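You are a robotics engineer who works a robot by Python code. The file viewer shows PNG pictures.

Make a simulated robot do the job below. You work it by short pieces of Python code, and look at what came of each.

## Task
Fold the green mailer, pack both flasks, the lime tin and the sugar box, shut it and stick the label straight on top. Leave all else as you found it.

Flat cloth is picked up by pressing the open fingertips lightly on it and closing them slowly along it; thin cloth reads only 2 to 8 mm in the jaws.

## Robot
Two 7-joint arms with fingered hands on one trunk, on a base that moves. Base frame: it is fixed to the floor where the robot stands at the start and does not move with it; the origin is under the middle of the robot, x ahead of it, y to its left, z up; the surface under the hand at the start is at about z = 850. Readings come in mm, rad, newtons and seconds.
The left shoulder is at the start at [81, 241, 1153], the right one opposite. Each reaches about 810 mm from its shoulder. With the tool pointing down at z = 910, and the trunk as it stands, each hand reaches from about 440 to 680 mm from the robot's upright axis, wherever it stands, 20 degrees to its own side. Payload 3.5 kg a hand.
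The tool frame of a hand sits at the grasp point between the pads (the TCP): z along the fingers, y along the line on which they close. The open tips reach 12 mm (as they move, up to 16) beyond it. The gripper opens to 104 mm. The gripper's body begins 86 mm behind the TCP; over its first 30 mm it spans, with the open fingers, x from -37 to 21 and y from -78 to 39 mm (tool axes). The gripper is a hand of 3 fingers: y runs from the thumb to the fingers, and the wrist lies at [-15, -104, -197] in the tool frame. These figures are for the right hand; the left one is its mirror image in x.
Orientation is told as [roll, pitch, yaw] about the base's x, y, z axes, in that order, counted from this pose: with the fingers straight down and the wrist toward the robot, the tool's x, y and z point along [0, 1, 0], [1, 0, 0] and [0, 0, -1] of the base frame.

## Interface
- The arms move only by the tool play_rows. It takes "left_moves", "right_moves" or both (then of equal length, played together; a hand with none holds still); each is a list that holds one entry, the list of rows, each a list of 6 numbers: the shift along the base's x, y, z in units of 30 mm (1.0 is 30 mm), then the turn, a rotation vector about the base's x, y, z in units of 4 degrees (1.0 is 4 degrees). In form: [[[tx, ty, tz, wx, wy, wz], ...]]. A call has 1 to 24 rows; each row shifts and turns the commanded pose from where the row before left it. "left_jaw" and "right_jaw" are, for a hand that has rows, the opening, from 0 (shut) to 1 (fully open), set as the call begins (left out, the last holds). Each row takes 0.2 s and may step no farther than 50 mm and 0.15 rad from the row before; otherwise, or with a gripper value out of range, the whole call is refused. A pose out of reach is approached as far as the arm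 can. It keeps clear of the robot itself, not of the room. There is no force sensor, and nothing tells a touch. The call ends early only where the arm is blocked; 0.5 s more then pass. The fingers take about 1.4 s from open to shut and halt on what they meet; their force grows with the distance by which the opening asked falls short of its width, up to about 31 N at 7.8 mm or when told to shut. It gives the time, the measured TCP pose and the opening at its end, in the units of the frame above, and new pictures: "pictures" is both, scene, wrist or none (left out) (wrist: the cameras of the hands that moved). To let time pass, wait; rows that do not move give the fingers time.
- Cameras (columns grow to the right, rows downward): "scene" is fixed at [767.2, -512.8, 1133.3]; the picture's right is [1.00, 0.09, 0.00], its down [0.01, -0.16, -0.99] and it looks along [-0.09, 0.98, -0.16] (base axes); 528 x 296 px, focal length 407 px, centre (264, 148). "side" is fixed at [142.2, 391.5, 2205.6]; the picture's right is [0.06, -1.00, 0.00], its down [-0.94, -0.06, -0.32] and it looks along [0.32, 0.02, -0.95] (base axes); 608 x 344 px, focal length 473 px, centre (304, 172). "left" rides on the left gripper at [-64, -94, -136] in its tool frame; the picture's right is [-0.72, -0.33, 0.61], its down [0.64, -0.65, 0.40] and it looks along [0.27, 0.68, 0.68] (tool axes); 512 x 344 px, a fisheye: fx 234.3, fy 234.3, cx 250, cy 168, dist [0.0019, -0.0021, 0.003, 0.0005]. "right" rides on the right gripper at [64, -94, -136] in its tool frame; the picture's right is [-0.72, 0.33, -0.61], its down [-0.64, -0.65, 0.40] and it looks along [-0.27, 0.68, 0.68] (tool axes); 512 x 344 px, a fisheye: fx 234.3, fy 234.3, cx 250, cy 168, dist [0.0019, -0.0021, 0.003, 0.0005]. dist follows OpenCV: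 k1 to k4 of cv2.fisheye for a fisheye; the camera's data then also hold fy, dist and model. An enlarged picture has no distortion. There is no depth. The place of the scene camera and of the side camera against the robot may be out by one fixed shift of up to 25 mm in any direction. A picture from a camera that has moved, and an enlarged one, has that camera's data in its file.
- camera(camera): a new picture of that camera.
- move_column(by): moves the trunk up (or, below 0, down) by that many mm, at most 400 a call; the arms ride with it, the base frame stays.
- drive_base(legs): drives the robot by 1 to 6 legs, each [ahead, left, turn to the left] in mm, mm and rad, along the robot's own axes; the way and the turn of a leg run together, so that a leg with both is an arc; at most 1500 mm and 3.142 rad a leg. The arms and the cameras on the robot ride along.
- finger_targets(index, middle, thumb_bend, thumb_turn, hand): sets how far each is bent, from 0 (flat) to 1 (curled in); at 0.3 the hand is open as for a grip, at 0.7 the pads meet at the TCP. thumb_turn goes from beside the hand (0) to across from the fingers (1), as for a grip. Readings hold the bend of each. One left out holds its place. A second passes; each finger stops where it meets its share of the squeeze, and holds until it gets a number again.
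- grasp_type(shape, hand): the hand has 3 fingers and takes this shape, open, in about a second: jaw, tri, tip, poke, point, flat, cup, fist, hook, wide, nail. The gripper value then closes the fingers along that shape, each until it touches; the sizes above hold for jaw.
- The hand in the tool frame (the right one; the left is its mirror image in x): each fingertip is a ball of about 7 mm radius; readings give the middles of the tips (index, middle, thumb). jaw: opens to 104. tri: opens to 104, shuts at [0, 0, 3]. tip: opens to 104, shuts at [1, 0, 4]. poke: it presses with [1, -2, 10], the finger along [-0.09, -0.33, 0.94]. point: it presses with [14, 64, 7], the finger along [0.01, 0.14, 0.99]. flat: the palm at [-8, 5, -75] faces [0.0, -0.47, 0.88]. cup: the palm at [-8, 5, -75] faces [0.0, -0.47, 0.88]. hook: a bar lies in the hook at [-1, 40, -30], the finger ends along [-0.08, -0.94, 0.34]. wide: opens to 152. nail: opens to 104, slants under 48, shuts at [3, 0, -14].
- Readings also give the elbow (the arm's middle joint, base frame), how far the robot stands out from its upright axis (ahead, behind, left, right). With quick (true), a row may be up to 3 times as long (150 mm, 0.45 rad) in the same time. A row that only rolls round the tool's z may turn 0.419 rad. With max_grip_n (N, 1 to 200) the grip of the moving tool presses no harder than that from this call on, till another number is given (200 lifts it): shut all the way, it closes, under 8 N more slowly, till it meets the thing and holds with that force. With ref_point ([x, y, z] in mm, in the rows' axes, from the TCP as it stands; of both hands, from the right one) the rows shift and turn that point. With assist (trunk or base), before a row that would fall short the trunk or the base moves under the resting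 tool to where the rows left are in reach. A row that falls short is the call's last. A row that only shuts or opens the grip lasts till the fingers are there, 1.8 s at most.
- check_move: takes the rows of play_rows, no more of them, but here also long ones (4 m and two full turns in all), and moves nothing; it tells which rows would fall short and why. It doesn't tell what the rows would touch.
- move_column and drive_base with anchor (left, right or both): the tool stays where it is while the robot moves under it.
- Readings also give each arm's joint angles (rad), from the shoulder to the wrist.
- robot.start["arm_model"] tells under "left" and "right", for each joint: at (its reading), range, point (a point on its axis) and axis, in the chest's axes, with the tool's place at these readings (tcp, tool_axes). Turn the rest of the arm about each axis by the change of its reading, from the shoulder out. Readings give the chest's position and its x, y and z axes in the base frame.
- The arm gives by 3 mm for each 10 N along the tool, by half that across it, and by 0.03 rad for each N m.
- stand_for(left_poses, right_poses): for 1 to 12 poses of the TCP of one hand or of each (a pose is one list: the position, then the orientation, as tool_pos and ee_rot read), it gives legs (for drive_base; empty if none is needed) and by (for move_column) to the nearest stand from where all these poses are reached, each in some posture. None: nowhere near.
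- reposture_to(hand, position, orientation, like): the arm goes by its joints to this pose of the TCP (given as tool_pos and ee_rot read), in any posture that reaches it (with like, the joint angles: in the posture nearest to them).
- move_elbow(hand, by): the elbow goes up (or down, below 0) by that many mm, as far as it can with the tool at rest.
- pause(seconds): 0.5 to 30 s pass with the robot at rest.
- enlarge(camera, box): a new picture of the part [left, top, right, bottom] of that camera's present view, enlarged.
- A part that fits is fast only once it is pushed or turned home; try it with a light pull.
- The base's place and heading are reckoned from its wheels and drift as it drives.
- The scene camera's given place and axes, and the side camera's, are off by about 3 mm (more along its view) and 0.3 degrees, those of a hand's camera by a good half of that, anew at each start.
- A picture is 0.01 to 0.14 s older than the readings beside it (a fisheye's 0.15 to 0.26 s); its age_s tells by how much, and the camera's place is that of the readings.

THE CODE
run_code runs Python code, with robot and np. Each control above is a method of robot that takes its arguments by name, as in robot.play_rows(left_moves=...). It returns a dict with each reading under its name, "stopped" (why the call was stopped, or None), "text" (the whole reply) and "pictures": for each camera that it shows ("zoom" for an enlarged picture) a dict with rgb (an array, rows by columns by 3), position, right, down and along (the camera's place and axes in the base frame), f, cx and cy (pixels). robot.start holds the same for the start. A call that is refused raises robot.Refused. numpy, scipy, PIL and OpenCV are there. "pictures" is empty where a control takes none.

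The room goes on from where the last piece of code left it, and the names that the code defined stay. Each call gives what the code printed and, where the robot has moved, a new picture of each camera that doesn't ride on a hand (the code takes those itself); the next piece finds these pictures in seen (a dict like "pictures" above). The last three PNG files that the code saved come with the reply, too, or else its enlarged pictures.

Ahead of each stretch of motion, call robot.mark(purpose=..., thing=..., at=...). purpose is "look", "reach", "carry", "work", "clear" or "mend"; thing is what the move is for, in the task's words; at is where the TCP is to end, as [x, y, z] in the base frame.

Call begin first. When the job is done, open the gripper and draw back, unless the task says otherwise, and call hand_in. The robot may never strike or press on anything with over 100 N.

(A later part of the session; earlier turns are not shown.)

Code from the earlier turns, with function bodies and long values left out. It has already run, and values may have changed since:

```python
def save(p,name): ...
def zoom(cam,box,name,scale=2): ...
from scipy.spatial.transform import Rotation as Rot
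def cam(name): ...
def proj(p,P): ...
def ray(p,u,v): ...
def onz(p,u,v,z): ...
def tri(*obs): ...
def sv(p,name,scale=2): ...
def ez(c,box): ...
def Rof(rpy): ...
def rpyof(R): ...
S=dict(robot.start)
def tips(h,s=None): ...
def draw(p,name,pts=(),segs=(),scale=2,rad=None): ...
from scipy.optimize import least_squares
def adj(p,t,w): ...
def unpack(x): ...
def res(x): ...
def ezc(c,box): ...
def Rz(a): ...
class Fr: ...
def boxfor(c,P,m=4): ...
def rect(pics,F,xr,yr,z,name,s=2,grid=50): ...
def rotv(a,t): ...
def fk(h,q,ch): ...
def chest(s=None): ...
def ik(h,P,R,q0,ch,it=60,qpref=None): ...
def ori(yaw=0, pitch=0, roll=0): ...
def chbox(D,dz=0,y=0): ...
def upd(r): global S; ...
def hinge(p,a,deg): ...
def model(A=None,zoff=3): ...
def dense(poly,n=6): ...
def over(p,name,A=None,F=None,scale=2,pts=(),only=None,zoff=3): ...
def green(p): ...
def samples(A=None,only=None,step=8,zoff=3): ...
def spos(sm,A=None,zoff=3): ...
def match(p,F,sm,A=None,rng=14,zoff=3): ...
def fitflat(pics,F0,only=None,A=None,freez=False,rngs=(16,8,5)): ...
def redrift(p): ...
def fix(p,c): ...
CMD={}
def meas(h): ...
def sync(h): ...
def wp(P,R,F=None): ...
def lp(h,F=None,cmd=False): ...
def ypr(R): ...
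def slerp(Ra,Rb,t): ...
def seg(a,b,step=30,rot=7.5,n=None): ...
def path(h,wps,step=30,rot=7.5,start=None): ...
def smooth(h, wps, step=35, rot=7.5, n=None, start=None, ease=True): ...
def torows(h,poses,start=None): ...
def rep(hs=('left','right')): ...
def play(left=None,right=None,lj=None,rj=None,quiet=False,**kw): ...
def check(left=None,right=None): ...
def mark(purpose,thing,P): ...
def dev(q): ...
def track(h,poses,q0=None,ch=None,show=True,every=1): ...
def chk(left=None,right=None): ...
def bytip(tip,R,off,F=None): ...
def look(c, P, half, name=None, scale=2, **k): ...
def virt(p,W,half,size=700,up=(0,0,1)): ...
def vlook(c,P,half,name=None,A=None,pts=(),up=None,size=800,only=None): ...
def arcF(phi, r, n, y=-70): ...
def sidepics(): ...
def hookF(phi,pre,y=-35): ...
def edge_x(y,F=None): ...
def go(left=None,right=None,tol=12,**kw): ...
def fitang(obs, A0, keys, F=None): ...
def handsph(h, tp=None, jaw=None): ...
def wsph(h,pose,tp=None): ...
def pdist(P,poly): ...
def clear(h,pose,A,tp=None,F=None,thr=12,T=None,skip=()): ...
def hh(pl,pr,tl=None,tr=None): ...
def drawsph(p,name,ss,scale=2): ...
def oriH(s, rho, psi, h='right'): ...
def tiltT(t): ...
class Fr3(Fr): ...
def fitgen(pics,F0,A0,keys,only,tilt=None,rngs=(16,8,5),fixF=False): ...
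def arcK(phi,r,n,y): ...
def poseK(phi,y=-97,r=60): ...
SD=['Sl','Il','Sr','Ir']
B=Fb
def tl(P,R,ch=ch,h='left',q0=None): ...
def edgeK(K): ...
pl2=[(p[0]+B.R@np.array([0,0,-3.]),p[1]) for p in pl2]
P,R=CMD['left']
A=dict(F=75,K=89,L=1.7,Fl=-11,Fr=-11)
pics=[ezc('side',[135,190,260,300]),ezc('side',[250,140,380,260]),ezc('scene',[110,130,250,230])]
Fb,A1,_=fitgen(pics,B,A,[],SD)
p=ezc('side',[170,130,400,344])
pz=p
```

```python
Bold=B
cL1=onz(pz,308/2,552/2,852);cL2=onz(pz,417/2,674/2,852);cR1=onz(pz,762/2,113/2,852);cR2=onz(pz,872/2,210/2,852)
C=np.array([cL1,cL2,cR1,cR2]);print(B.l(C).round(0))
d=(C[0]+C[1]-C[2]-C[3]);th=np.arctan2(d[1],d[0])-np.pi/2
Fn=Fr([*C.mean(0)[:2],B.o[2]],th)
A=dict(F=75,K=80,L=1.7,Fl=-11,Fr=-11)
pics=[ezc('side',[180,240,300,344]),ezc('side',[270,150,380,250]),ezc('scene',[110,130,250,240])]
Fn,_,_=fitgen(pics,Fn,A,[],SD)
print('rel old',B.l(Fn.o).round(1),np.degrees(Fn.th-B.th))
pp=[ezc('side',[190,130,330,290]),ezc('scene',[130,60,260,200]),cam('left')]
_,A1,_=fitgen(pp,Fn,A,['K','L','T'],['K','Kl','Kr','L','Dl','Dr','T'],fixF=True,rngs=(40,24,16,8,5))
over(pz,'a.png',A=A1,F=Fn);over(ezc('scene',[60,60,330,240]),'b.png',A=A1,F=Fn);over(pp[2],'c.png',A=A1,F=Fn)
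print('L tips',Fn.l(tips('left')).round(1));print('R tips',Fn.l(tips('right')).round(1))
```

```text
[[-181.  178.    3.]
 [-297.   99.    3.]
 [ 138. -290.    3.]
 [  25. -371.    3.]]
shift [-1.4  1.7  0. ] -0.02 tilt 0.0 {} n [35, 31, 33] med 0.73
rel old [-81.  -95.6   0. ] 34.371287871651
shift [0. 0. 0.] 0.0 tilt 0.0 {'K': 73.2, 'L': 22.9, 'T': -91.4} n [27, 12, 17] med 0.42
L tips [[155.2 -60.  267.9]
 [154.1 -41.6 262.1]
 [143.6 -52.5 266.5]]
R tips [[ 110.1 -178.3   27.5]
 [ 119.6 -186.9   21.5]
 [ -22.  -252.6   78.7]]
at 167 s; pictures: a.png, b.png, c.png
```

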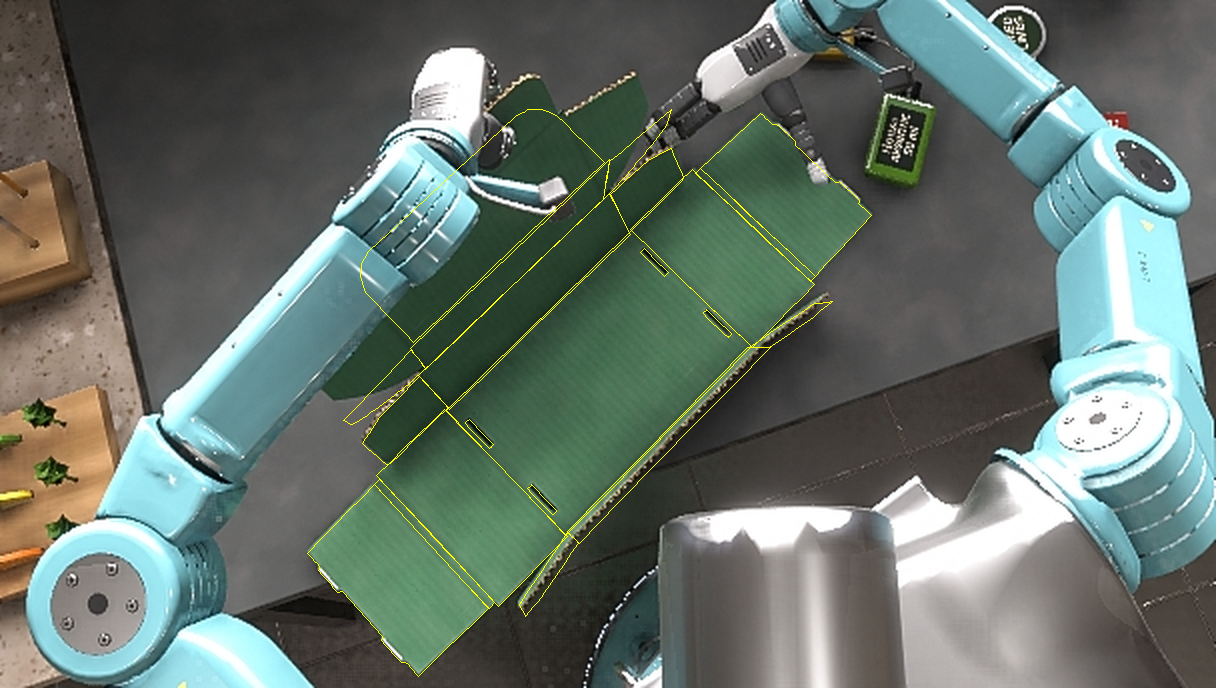

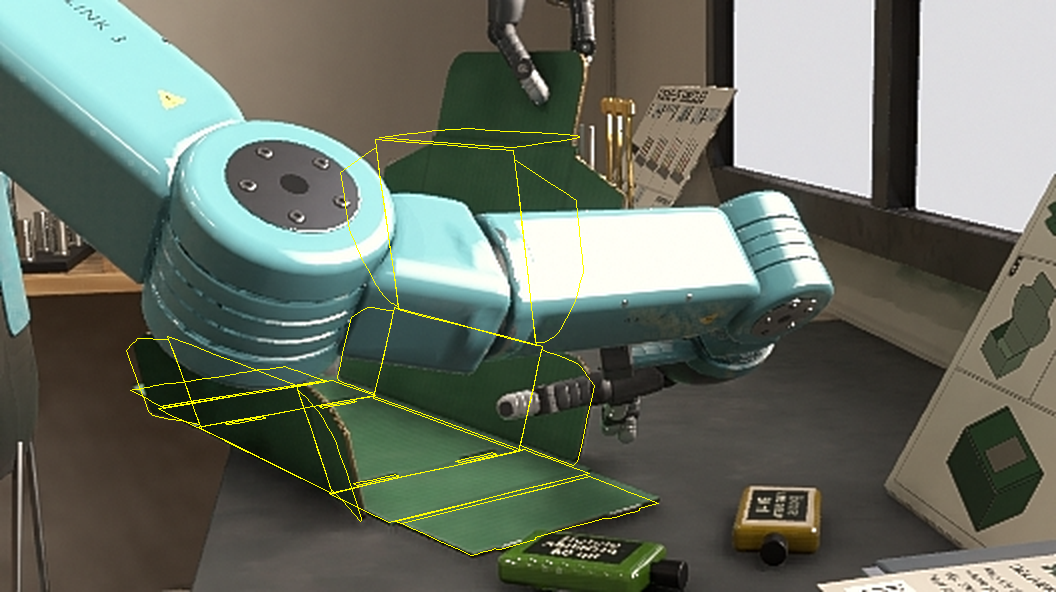

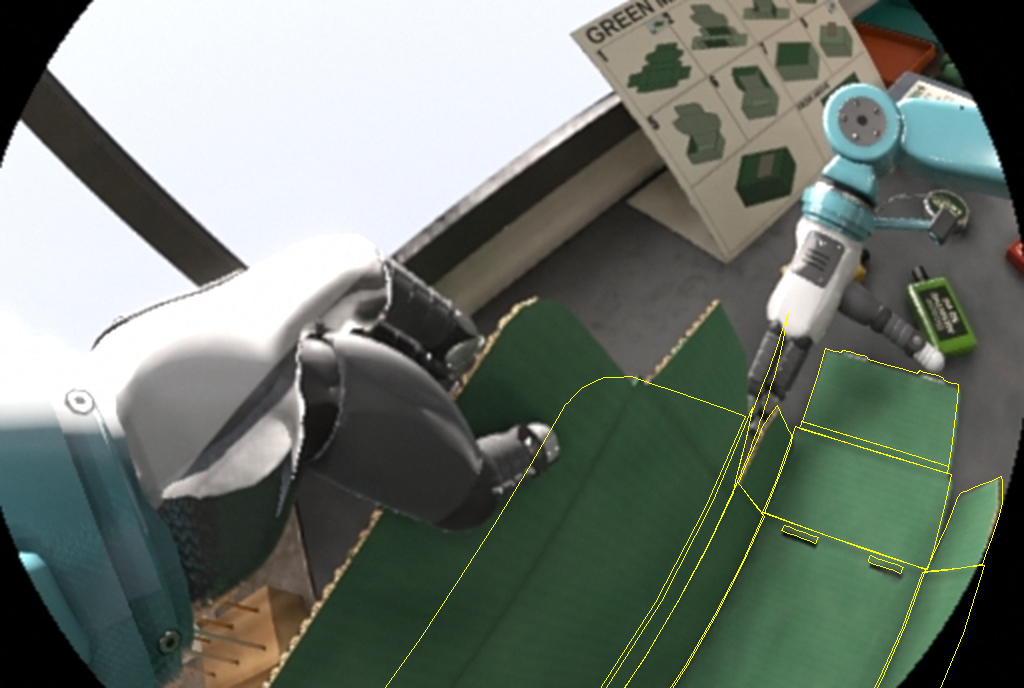

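```python
A=dict(F=78,K=72,L=1.7,T=3,Fl=-11,Fr=-11)
_,A1,_=fitgen(pp,Fn,A,['K','L','T'],['K','Kl','Kr','L','Dl','Dr','T'],fixF=True,rngs=(12,8,5))
pf=[ezc('side',[250,190,350,330]),ezc('scene',[70,150,160,230])]
_,A1,_=fitgen(pf+[pp[2]],Fn,A1,['F','Fl','Fr'],['F','Fl','Fr'],fixF=True,rngs=(12,8,5))
over(pz,'a.png',A=A1,F=Fn);over(ezc('scene',[60,60,330,240]),'b.png',A=A1,F=Fn);over(pp[2],'c.png',A=A1,F=Fn)
```

```text
shift [0. 0. 0.] 0.0 tilt 0.0 {'K': 73.4, 'L': 2.0, 'T': -3.7} n [67, 35, 49] med 0.77
shift [0. 0. 0.] 0.0 tilt 0.0 {'F': 80.7, 'Fl': -10.9, 'Fr': -11.4} n [37, 60, 18] med 0.81
at 167 s; pictures: a.png, b.png, c.png
```

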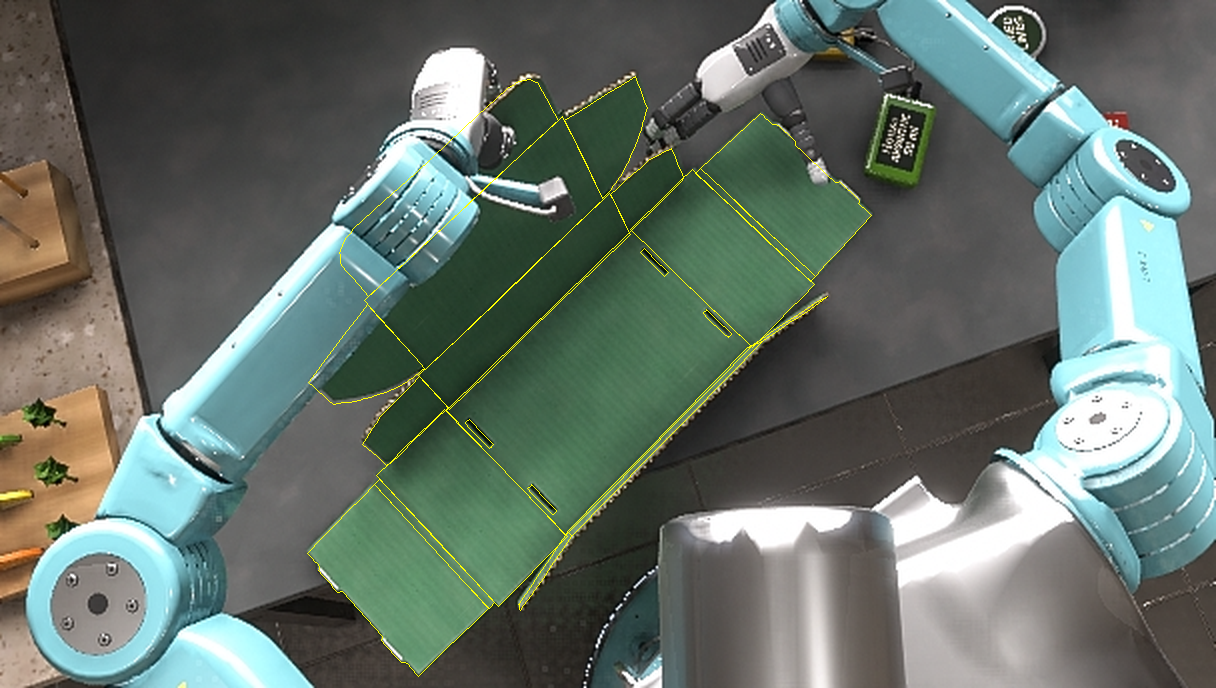

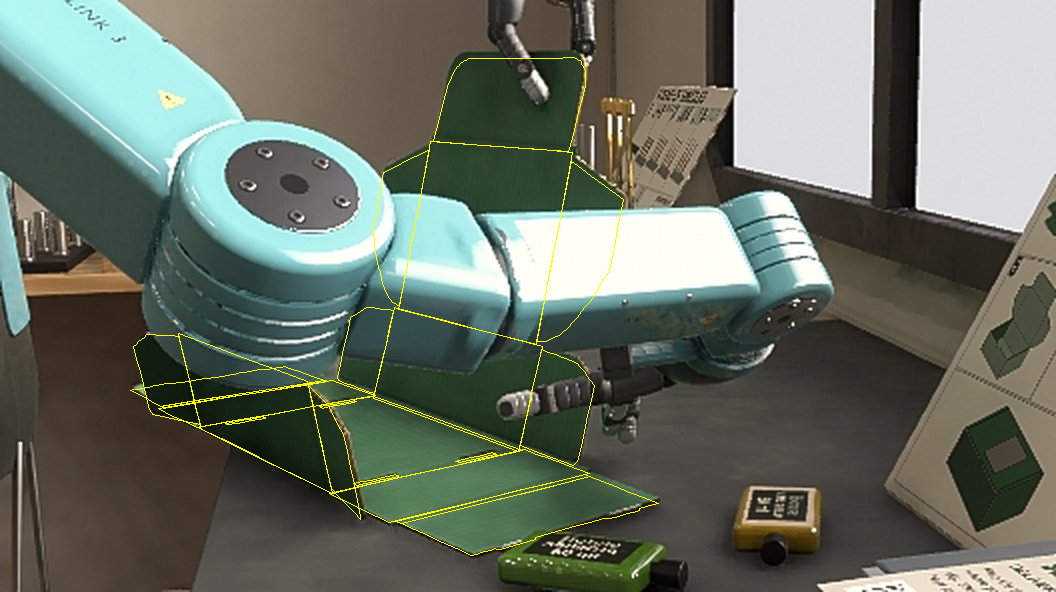

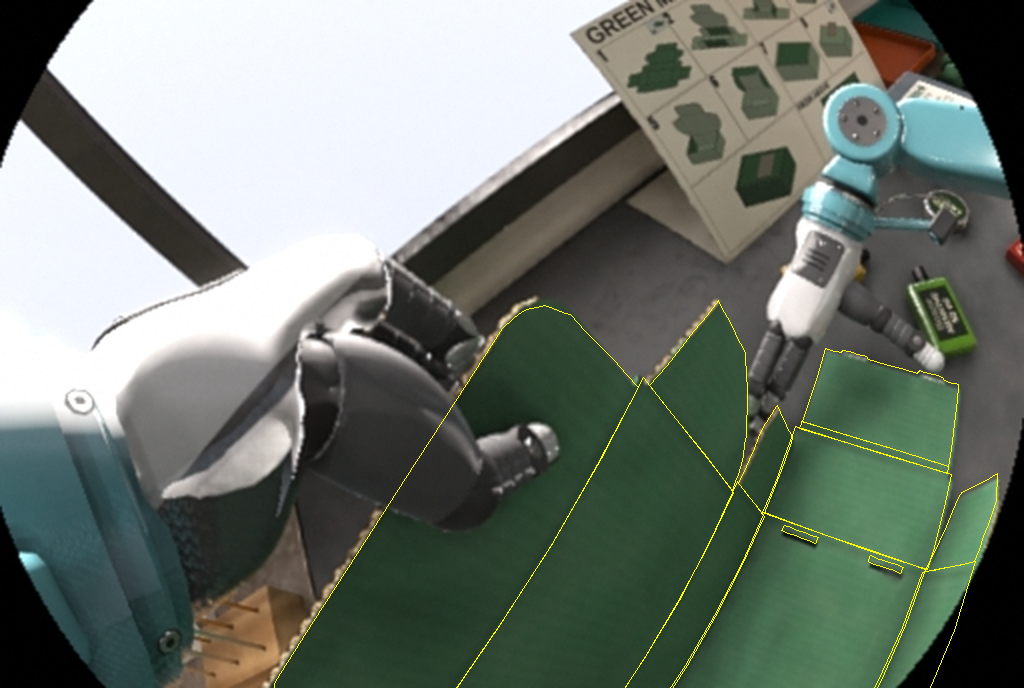

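```python
def plateT(F,ch,lift=0,yy=0):
    # pose (R,o) of the back plate: hinge line of frame F, chord angle ch (deg)
    R=F.R@rotv([0,-1,0],np.radians(ch)); return R,F.w([76.5,yy,1.5+lift])
Pm,Rm=meas('left'); Pc,Rc=CMD['left']
Rp,op=plateT(Fn,74.7)
G=(Rp.T@(Pc-op),Rp.T@Rc); print(G[0].round(1))
def holdL(F,ch,lift=0):
    R,o=plateT(F,ch,lift); return o+R@G[0],R@G[1]
pl=[]
for t in (np.cumsum([.5,.8,1,1,1,1,1,1,1,1,.8,.5])/10.6):
    F=Fr(Fn.o+(B.o-Fn.o)*t,Fn.th+(B.th-Fn.th)*t)
    pl.append(holdL(F,74.7+(90-74.7)*t,min(4,t*60)))
for p in pl[::3]+[pl[-1]]: print(B.l(p[0]).round(1),ypr(B.R.T@p[1]).round(1))
print(chk(pl))
mark('mend','green mailer',pl[-1][0])
go(pl)
print(B.l(tips('left')).round(1),S['left_fingertips'])
A=dict(F=80,K=88,L=1.7,Fl=-11,Fr=-11)
over(ezc('scene',[60,60,330,240]),'a.png',A=A)
pz=ezc('side',[130,110,400,310]);over(pz,'b.png',A=A)
```

```text
[276.8 -50.6  -1.8]
[ 74.7 -53.7 271.8] [ -1.7   2.6 -11.6]
[ 82.6 -60.5 277.3] [-11.4   6.   -9.3]
[ 84.4 -61.9 280.5] [-21.7   9.5  -6.8]
[ 80.9 -55.8 282.1] [-31.7  13.1  -4.2]
[ 78.3 -50.6 282.3] [-36.   14.6  -3.1]
every row is in reach
left pos [ 80.6 -50.  283.1] ypr [-36.1  14.8  -2.9] meas-cmd [2.2 0.7 0.8] 0.3 w 7.9 q [ 1.62  0.38 -1.3   1.58  1.43 -0.93  0.18] elb [-242.  224.  378.]
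[[ 82.7 -57.2 285.2]
 [ 81.  -37.4 281.4]
 [ 70.2 -49.4 281.2]] [[-4.7, 6.3, -0.3], [10.5, -7.1, -0.7], [-5.6, -9.0, -0.1]]
at 170 s; pictures: scene, side, a.png, b.png
```

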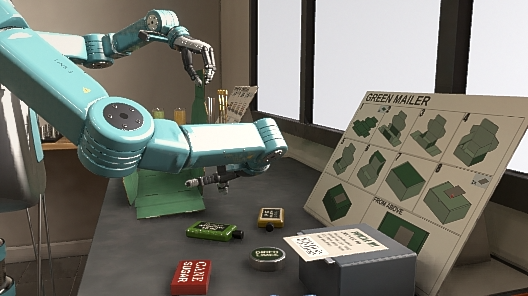

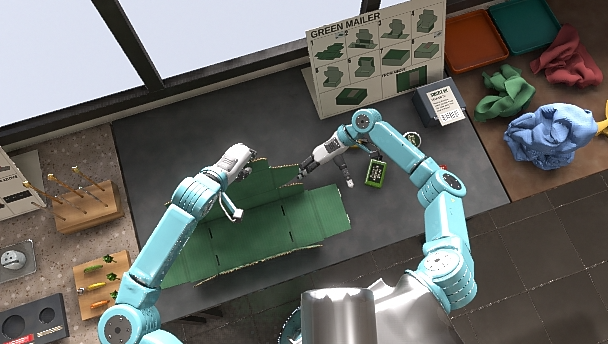

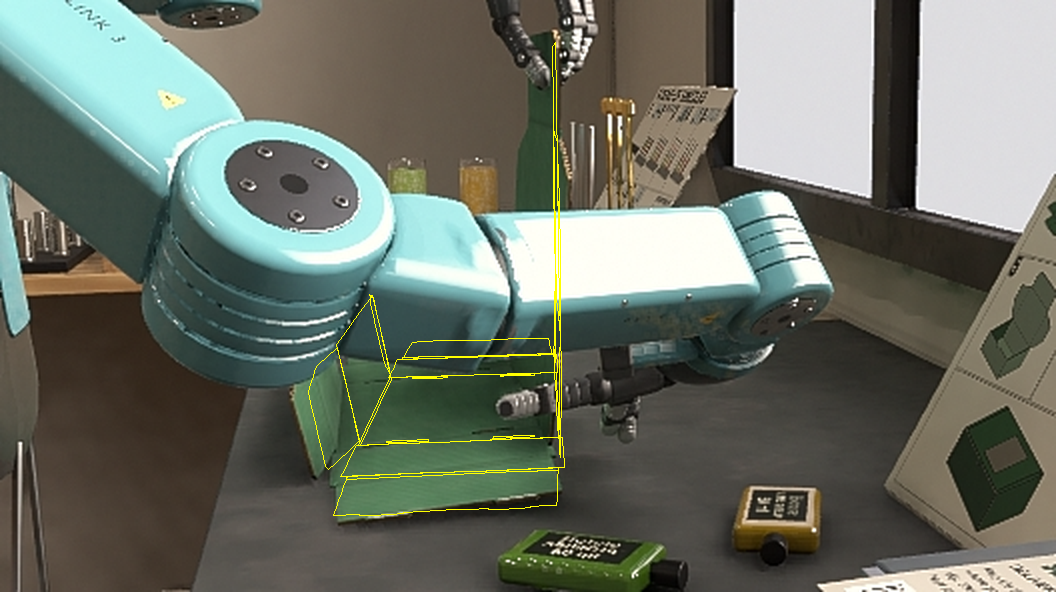

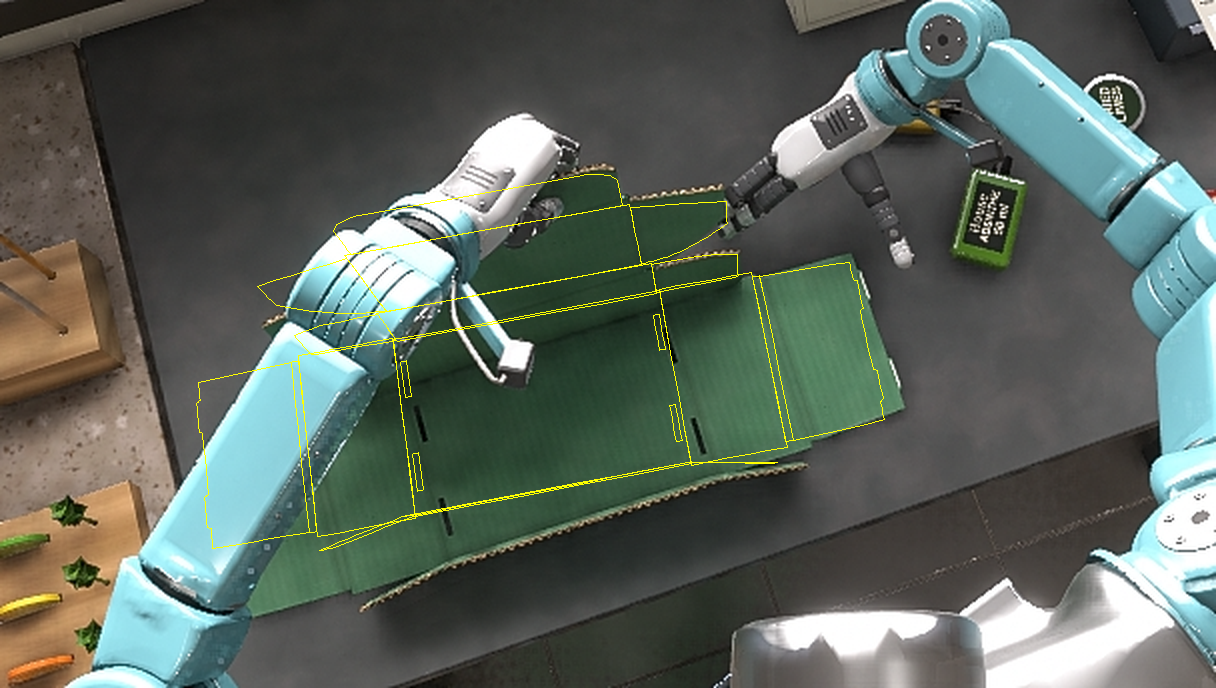

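```python
class F6:
    def __init__(s,o,R): s.o=np.array(o,float);s.R=np.array(R);s.th=np.arctan2(R[1,0],R[0,0])
    def w(s,P): return np.array(P,float)@s.R.T+s.o
    def l(s,P): return (np.array(P,float)-s.o)@s.R
def fit6(pics,F0,A0,keys,only,rngs=(16,8,5),free=(1,1,1,1,1,1),ref=None):
    sm=samples(A0,only);x=np.r_[np.zeros(6),[A0.get(k,0) for k in keys]];fr=np.array(free,float)
    def mk(x):
        y=x[:6]*fr;F=F6(F0.o+F0.R@y[:3],F0.R@Rot.from_rotvec(y[3:]/200).as_matrix());A=dict(A0);A.update(zip(keys,x[6:]));return F,A
    x0=x.copy()
    for rg in rngs:
        F,A_=mk(x);ms=[match(p,F,sm,A_,rg) for p in pics]
        def f(x):
            F,A_=mk(x);P,_=spos(sm,A_);r=[]
            for p,m in zip(pics,ms):
                if m: r+=list(((proj(p,F.w(P[[k for k,_,_ in m]]))-np.array([u for _,u,_ in m]))*np.array([n for _,_,n in m])).sum(1))
            return np.r_[r,(x-x0)*0.02]
        x=least_squares(f,x,loss='cauchy',f_scale=1.0,max_nfev=15).x
    F,A_=mk(x);ref=ref or B
    print('pos',ref.l(F.o).round(1),'rot xyz',Rot.from_matrix(ref.R.T@F.R).as_euler('xyz',degrees=True).round(2),{k:round(float(A_[k]),1) for k in keys},'n',[len(m) for m in ms],'med',np.median(abs(f(x))).round(2))
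    return F,A_
C=np.array([onz(pz,852/2,254/2,861),onz(pz,904/2,408/2,852),onz(pz,352/2,594/2,852)]);print(B.l(C).round(0))
d=C[2]-C[1];th=np.arctan2(*(B.R.T@d)[[1,0]])-np.arctan2(197.5+283,-7)
F0=Fr(B.o,B.th+th);F0=Fr(C[1]-F0.R@np.array([-71,-283,3]),B.th+th);print(B.l(F0.o),np.degrees(th))
pics=[ezc('side',[170,220,280,310]),ezc('side',[250,150,380,260]),ezc('scene',[110,150,230,230]),ezc('scene',[130,60,260,140]),cam('left')]
A=dict(F=80,K=84,L=1.7,T=0,Fl=-11,Fr=-11)
F1,A1=fit6(pics,F0,A,[],['Sl','Il','Sr','Ir'],rngs=(20,12,8,5))
F1,A1=fit6(pics,F1,A1,['K','F','T'],['Sl','Il','Sr','Ir','Kr','Dr','T','F','Fl','Fr'],rngs=(14,8,5))
over(ezc('scene',[60,60,330,240]),'a.png',A=A1,F=F1);over(pz,'b.png',A=A1,F=F1);over(pics[-1],'c.png',A=A1,F=F1)
print(F1.l(tips('left')).round(1))
```

```text
[[  75. -286.   12.]
 [ -64. -301.    3.]
 [-129.  175.    3.]]
[-27.938 -11.8     0.   ] 6.968714029425198
pos [-28.9 -12.9   3.2] rot xyz [-0.72 -4.3   6.91] {} n [16, 36, 50, 0, 28] med 0.47
pos [-29.2 -11.1   3.4] rot xyz [-0.5  -5.06  6.9 ] {'K': 78.2, 'F': 83.8, 'T': 4.4} n [55, 94, 65, 40, 84] med 0.6
[[130.  -61.5 270.9]
 [130.3 -41.6 267.2]
 [118.1 -52.3 268. ]]
at 170 s; pictures: a.png, b.png, c.png
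```

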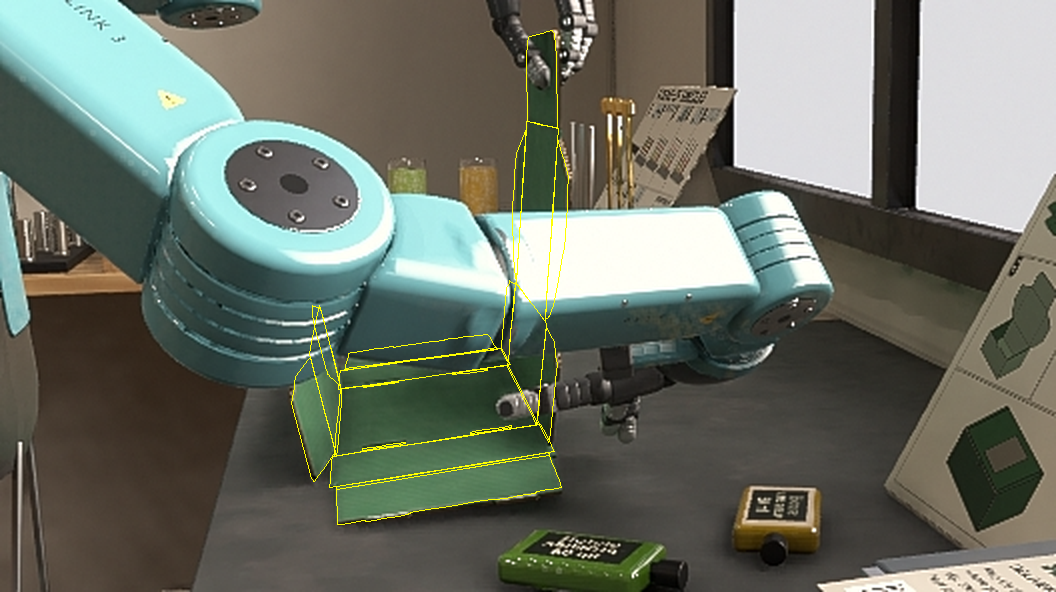

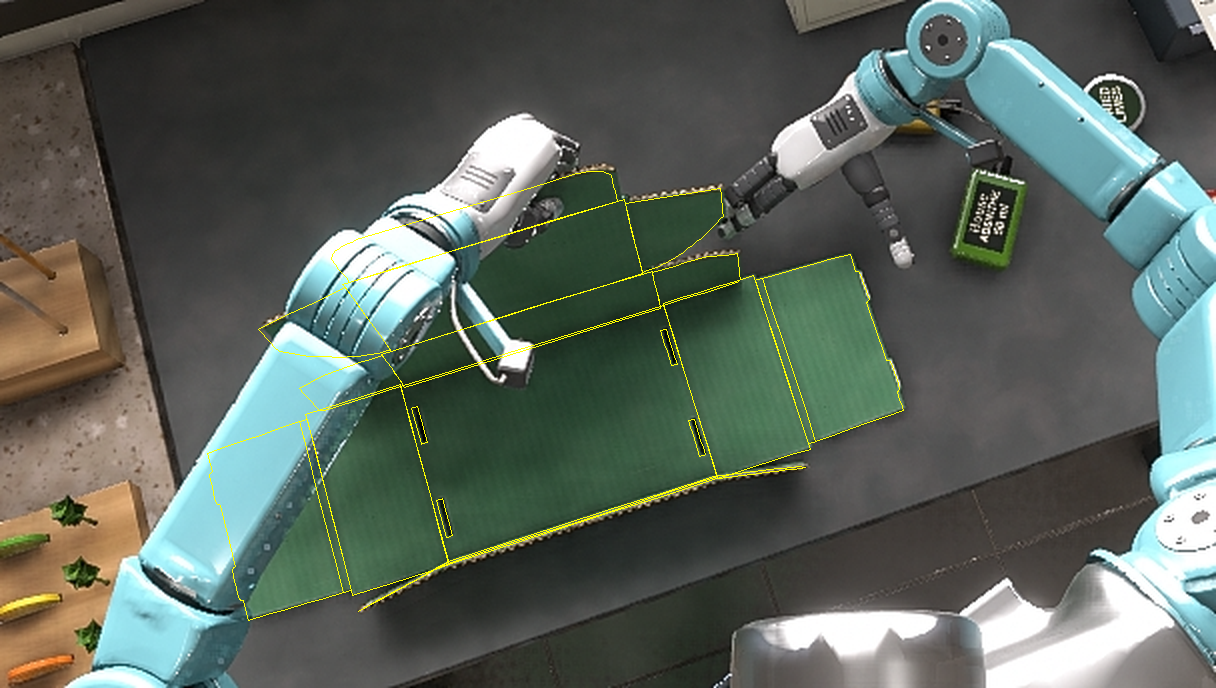

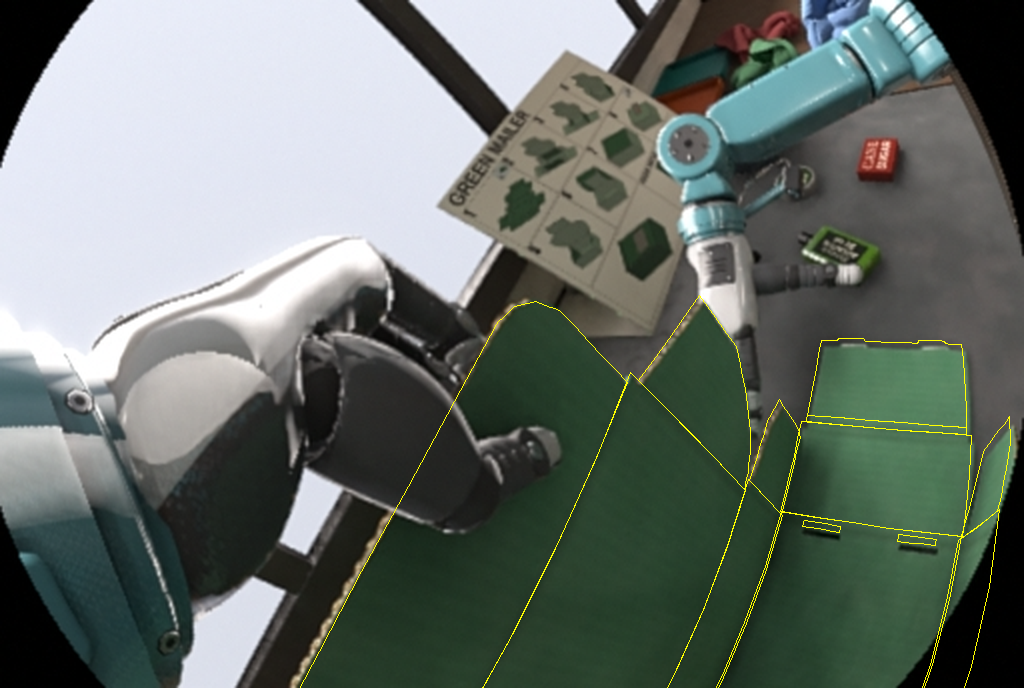

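```python
B=Fr([F1.o[0],F1.o[1],B.o[2]],F1.th)
tpL=B.l(tips('left'));pin=(tpL[2]+(tpL[0]+tpL[1])/2)/2;print(pin)
Pc,Rc=lp('left',cmd=True)
def movepin(target,dang):
    # command that brings the pinch point to target (box frame), pitching the hand by dang about the hinge direction
    Q=rotv([0,-1,0],np.radians(dang)); return wp(np.array(target)+Q@(Pc-pin),Q@Rc)
w=[movepin([76.5,pin[1],272.5],5),movepin([76.0,pin[1],268.5],5)]
pl=seg(CMD['left'],w[0],n=3)+seg(w[0],w[1],n=2)
mark('work','green mailer',pl[-1][0])
go(pl)
print(B.l(tips('left')).round(1),S['left_fingertips'])
A=dict(F=81,K=88.5,L=1.7,T=2,Fl=-11,Fr=-11)
pics=[ezc('side',[170,220,280,310]),ezc('side',[250,150,380,260]),ezc('scene',[110,150,230,230]),ezc('scene',[130,60,260,140])]
F1,A1=fit6(pics,B,A,['K','T','F'],['Sl','Il','Sr','Ir','Kr','Dr','T','F','Fl','Fr'],rngs=(14,8,5))
over(ezc('scene',[60,60,330,240]),'a.png',A=A1,F=F1);over(ezc('side',[130,110,400,310]),'b.png',A=A1,F=F1)
```

```text
[ 99.948 -49.575 282.26 ]
left pos [ 78.9 -51.6 272.6] ypr [-42.8  18.9   0.4] meas-cmd [0.9 0.5 3.9] 0.7 w 7.9 q [ 1.58  0.47 -1.31  1.79  1.25 -0.86  0.32] elb [-202.  282.  362.]
[[ 80.  -59.1 274.9]
 [ 80.9 -39.2 271. ]
 [ 68.8 -49.9 269.7]] [[-4.7, 6.3, -0.3], [10.5, -7.1, -0.7], [-5.6, -9.0, -0.1]]
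pos [ 2.2 -1.2  0. ] rot xyz [-0.31 -0.11 -0.7 ] {'K': 88.7, 'T': 5.0, 'F': 82.5} n [36, 84, 68, 39] med 0.58
at 172 s; pictures: scene, side, a.png, b.png
```

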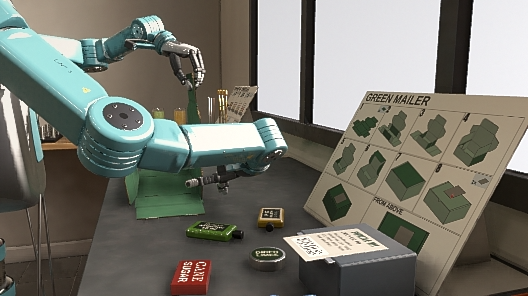

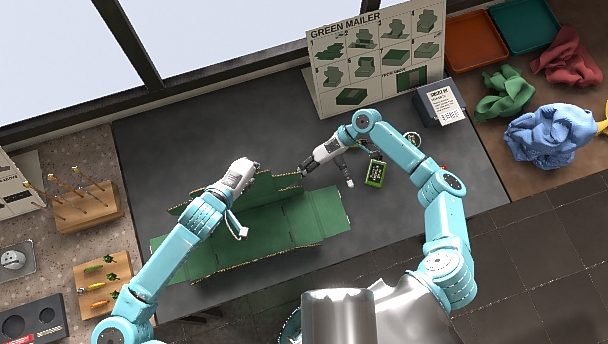

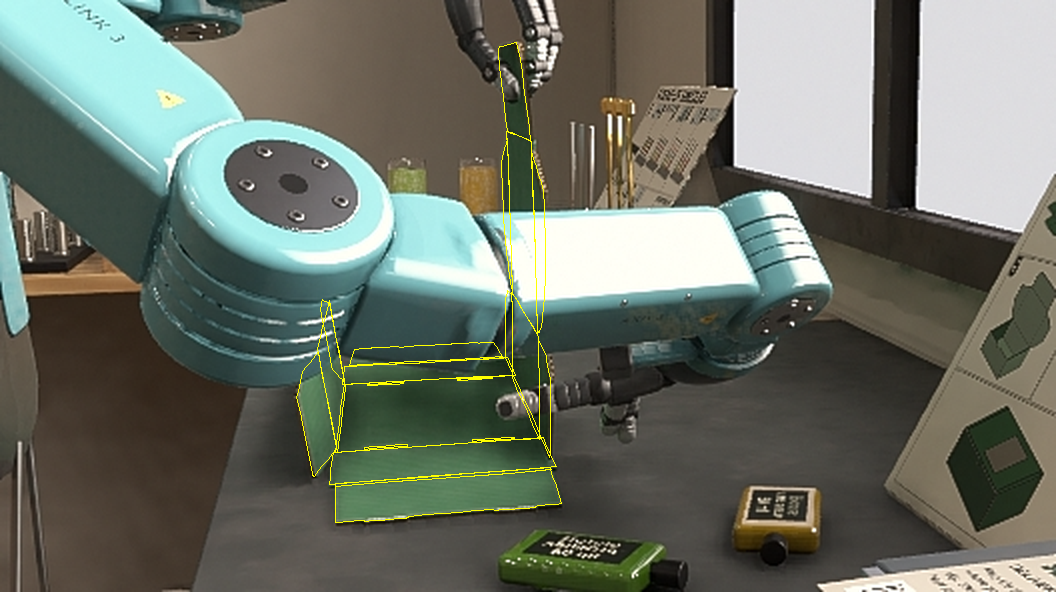

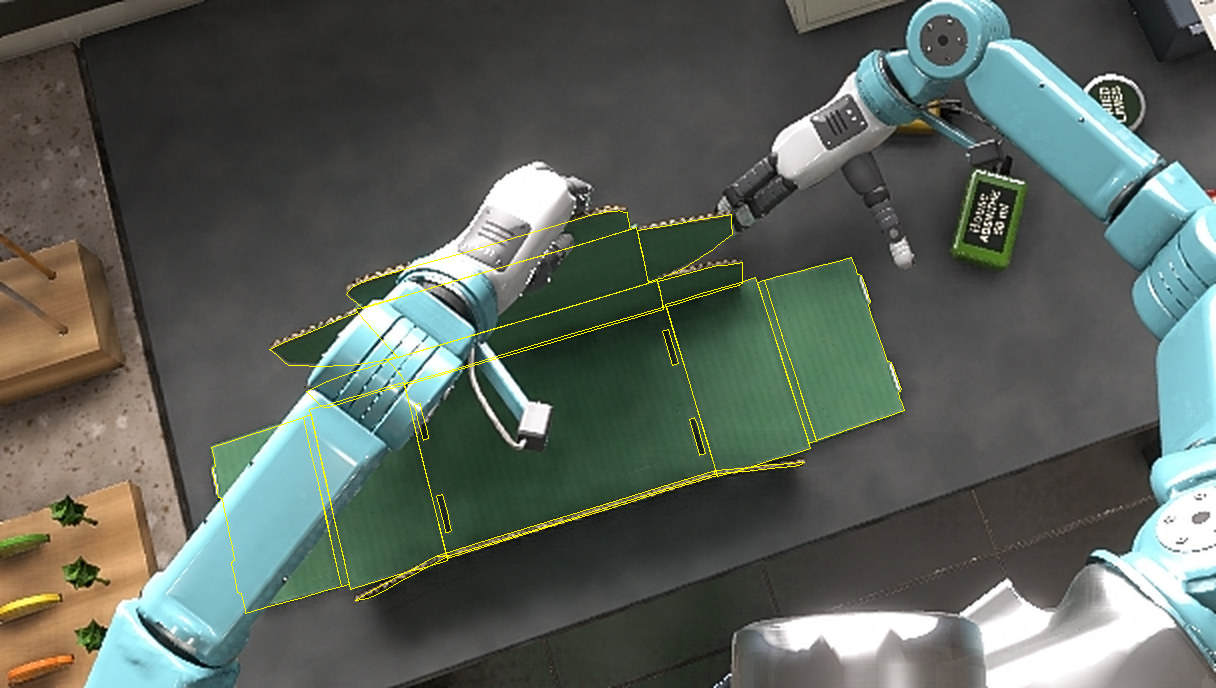

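```python
B=Fr([F1.o[0],F1.o[1],B.o[2]],F1.th)
A=dict(F=82,K=88.7,L=1.7,T=5,Fl=-11,Fr=-11)
rep(); print(B.l(tips('right')).round(1))
ch=chest();print('shoulders',[B.l(fk(h,np.array(S[h+'_joint angles']),ch)[2][1]).round(0) for h in('left','right')])
def earpose(h,ear,A,r,hh_,R,gap=0,tp=None,rad=7.5):
    # TCP pose so that the leading fingertip touches the ear's outer face at r from its hinge, hh_ up the wall
    model(A);T=model.Ts[ear];sx=1 if ear[0]=='K' else -1;sy=1 if ear[1]=='l' else -1
    c=(T@np.array([sx*(76.5+hh_),sy*(113+r),0,1]))[:3];n=-T[:3,2]
    t=np.array(S[h+'_fingertips'] if tp is None else tp,float)[:2]@R.T
    d=t@n;mid=t.mean(0)
    P=c+n*(rad+gap)-mid+n*(mid@n-d.min())
    return wp(P,R)
pr=[];As=[]
for e,yaw in ((0,97),(12,96),(26,95),(42,93),(60,91),(80,88),(100,85),(120,81),(138,77),(152,74),(162,72)):
    A_=dict(A,Kr=e);p=earpose('right','Kr',A_,57,36,ori(yaw,14,0));pr.append(p);As.append(A_)
    print(e,B.l(p[0]).round(0),clear('right',p,A_,thr=12))
print(chk(None,pr))
```

```text
left pos [ 77.3 -49.5 272.6] ypr [-42.1  18.9   0.4] meas-cmd [0.9 0.5 3.9] 0.7 w 7.9 q [ 1.58  0.47 -1.31  1.79  1.25 -0.86  0.32] elb [-208.  281.  362.]
right pos [ 136.5 -246.9    8.7] ypr [98.7 14.7 -0.1] meas-cmd [-0.8  0.6 -0.9] 0.5 w 145.5 q [ 0.71  0.71 -0.57  1.21  1.75 -1.3  -1.4 ] elb [ -87. -499.  204.]
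[[ 118.  -182.3   27.7]
 [ 130.4 -185.4   21.7]
 [  36.7 -310.2   78.9]]
shoulders [array([-440.,   86.,  385.]), array([-290., -371.,  385.])]
0 [ 103. -234.   22.] {'Kr': (-2, (9, 60, -21))}
12 [  90. -236.   22.] {'Kr': (-1, (8, 69, -1))}
26 [  74. -235.   23.] {'Kr': (-1, (8, 69, -1))}
42 [  56. -230.   23.] {'Kr': (-1, (8, 69, -1))}
60 [  39. -218.   23.] {'Kr': (-1, (8, 69, -1))}
80 [  24. -200.   23.] {'Kr': (-1, (8, 69, -1))}
100 [  16. -178.   24.] {'Kr': (-1, (8, 69, -1))}
120 [  16. -156.   23.] {'Kr': (-1, (8, 69, -1))}
138 [  20. -141.   23.] {'Fr': (8, (108, -28, -80)), 'Kr': (-1, (-3, 63, 3))}
152 [  25. -131.   23.] {'Fr': (7, (108, -28, -80)), 'Kr': (-1, (-3, 63, 3))}
162 [  31. -125.   23.] {'Fr': (6, (108, -28, -80)), 'Kr': (-1, (-3, 63, 3))}
every row is in reach
at 172 s; pictures: scene, side
```

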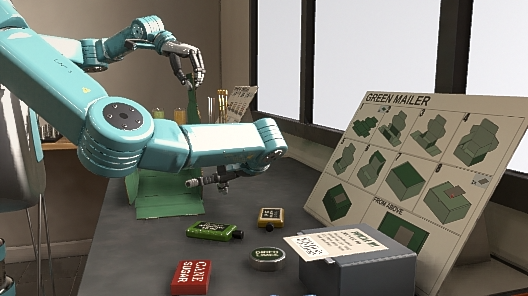

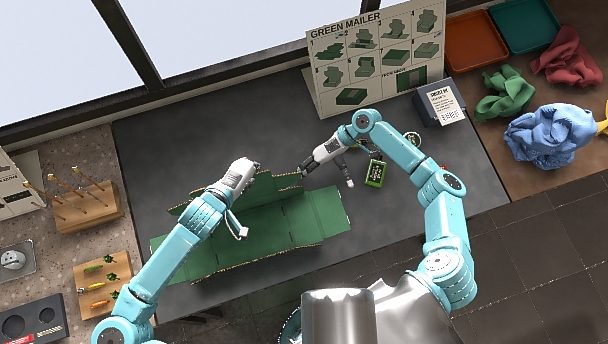

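```python
Pl,Rl=CMD['left']
wps=[earpose('right','Kr',dict(A,Kr=0),57,37,ori(97,14,0),gap=10)]
p1=smooth('right',wps,step=14,ease=False)
arc=[earpose('right','Kr',dict(A,Kr=e),57,37,ori(yaw,13,0)) for e,yaw in ((0,97),(9,96.3),(20,95.5),(32,94.3),(44,93))]
mark('work','back right ear of the green mailer',arc[-1][0])
go([(Pl+[0,0,-1.],Rl),(Pl+[0,0,-2.2],Rl)],p1+arc)
print(B.l(tips('left')).round(1),B.l(tips('right')).round(1))
A_=dict(A,Kr=44)
pics=[ezc('side',[170,220,280,310]),ezc('side',[250,150,380,260]),ezc('scene',[110,150,230,230]),ezc('scene',[130,60,260,140])]
F1,A1=fit6(pics,B,A_,['K','T','F','Kr'],['Sl','Il','Sr','Ir','Kr','Dr','T','F','Fl','Fr'],rngs=(14,8,5))
over(ezc('scene',[60,60,330,240]),'a.png',A=A1,F=F1);over(ezc('side',[130,110,400,310]),'b.png',A=A1,F=F1)
```

```text
left pos [ 77.6 -48.5 273.4] ypr [-42.2  18.9   0.4] meas-cmd [1.2 1.4 6.9] 0.7 w 8.4 q [ 1.57  0.47 -1.31  1.79  1.25 -0.86  0.32] elb [-208.  281.  362.]
right pos [  53.1 -228.2   25.5] ypr [92.7 12.6 -0.1] meas-cmd [-1.4  0.6  0.5] 0.5 w 145.5 q [ 0.45  0.89 -0.54  1.77  1.62 -1.04 -1.  ] elb [-133. -554.  204.]
[[ 78.8 -56.  275.7]
 [ 79.5 -36.1 271.8]
 [ 67.5 -46.9 270.5]] [[  43.6 -163.1   41.8]
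 [  53.5 -165.9   36.2]
 [ -53.  -278.1   97.2]]
pos [0.  0.3 0. ] rot xyz [-0.31 -0.13 -0.02] {'K': 88.5, 'T': 5.8, 'F': 83.8, 'Kr': -37.6} n [29, 65, 61, 32] med 0.52
at 174 s; pictures: scene, side, a.png, b.png
```

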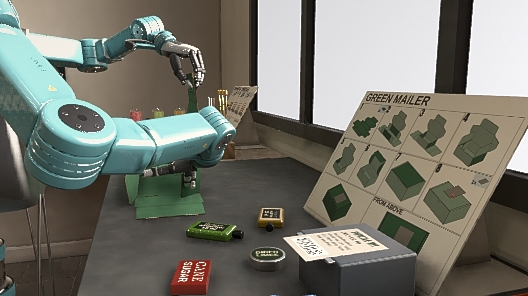

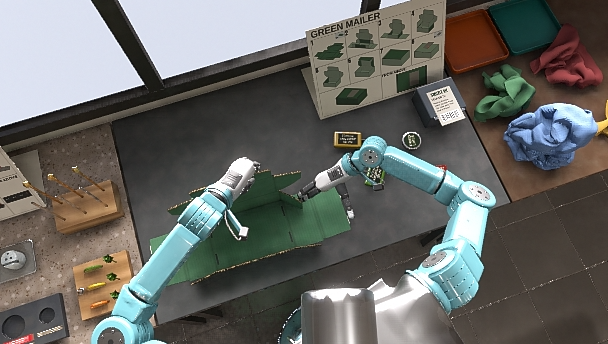

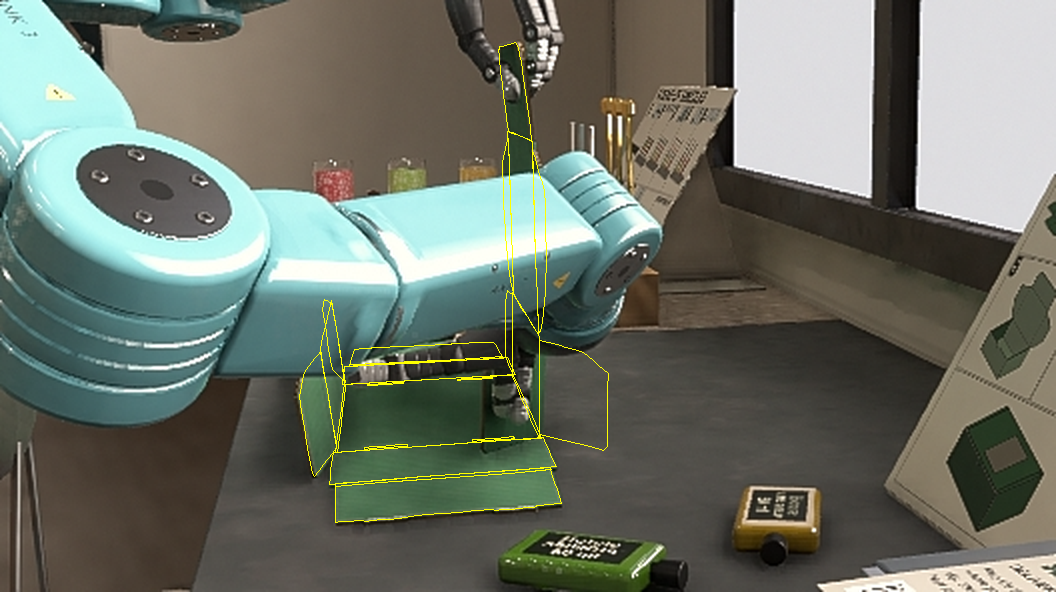

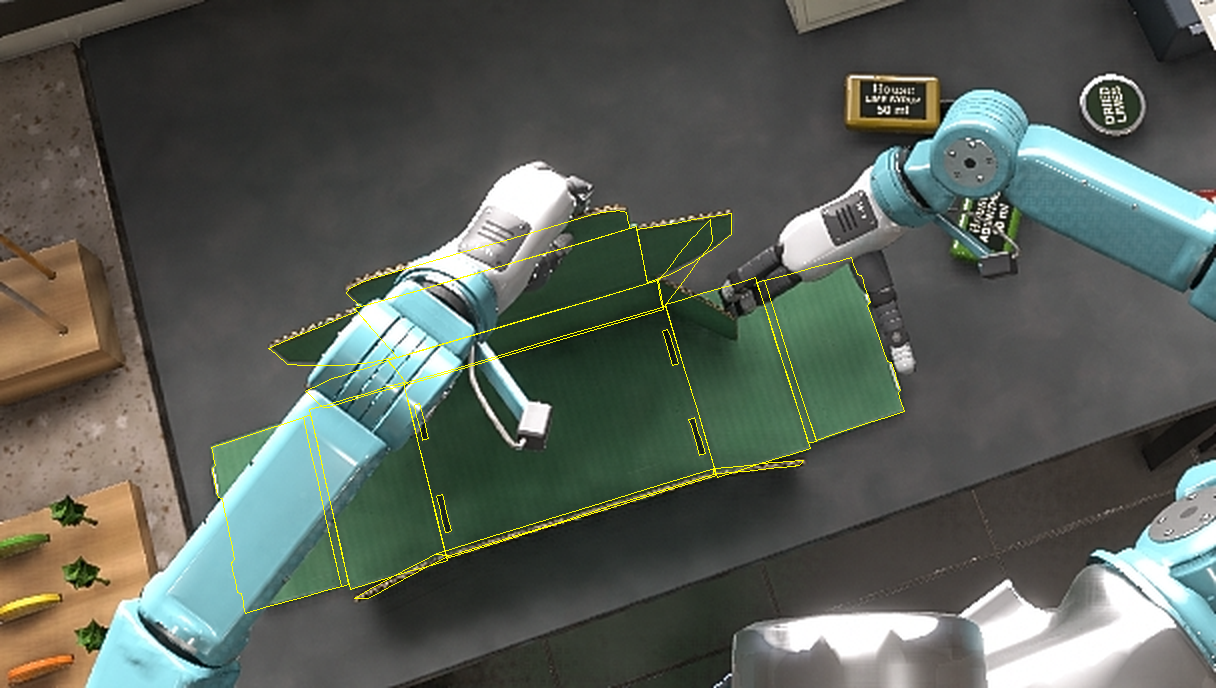

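```python
arc=[earpose('right','Kr',dict(A,Kr=e),57,39,ori(yaw,pit,0)) for e,yaw,pit in ((58,91,12),(76,88.6,11),(95,86,10),(114,82,9),(132,78.5,8),(146,75.5,8),(156,73.5,8),(161,72.5,8))]
for p,e in zip(arc,(58,76,95,114,132,146,156,161)): print(clear('right',p,dict(A,Kr=e),thr=14))
mark('work','back right ear of the green mailer',arc[-1][0])
go(None,arc)
print(B.l(tips('right')).round(1))
A_=dict(A,Kr=161)
look('side',[40,-100,40],90,'a.png',A=A_)
look('left',[50,-100,40],90,'b.png',A=A_)
```

```text
{'Kr': (-1, (6, 67, -1))}
{'Kr': (-1, (6, 67, -1))}
{'Kr': (-1, (6, 67, -1))}
{'Kr': (-1, (6, 67, -1))}
{'Kr': (-1, (-3, 63, 3))}
{'Kr': (-1, (-3, 63, 3))}
{'Kr': (-1, (-3, 63, 3))}
{'Kr': (-1, (-3, 63, 3))}
right pos [  31.5 -122.6   34.3] ypr [72.6  7.7 -0.2] meas-cmd [1.9 2.5 1.5] 0.4 w 145.5 q [ 0.51  0.65 -0.7   2.    0.87 -1.05 -0.13] elb [-122. -493.  162.]
[[  45.3  -57.1   44.9]
 [  53.5  -63.6   39.7]
 [ -83.5 -126.9  109.4]]
at 176 s; pictures: scene, side, a.png, b.png
```

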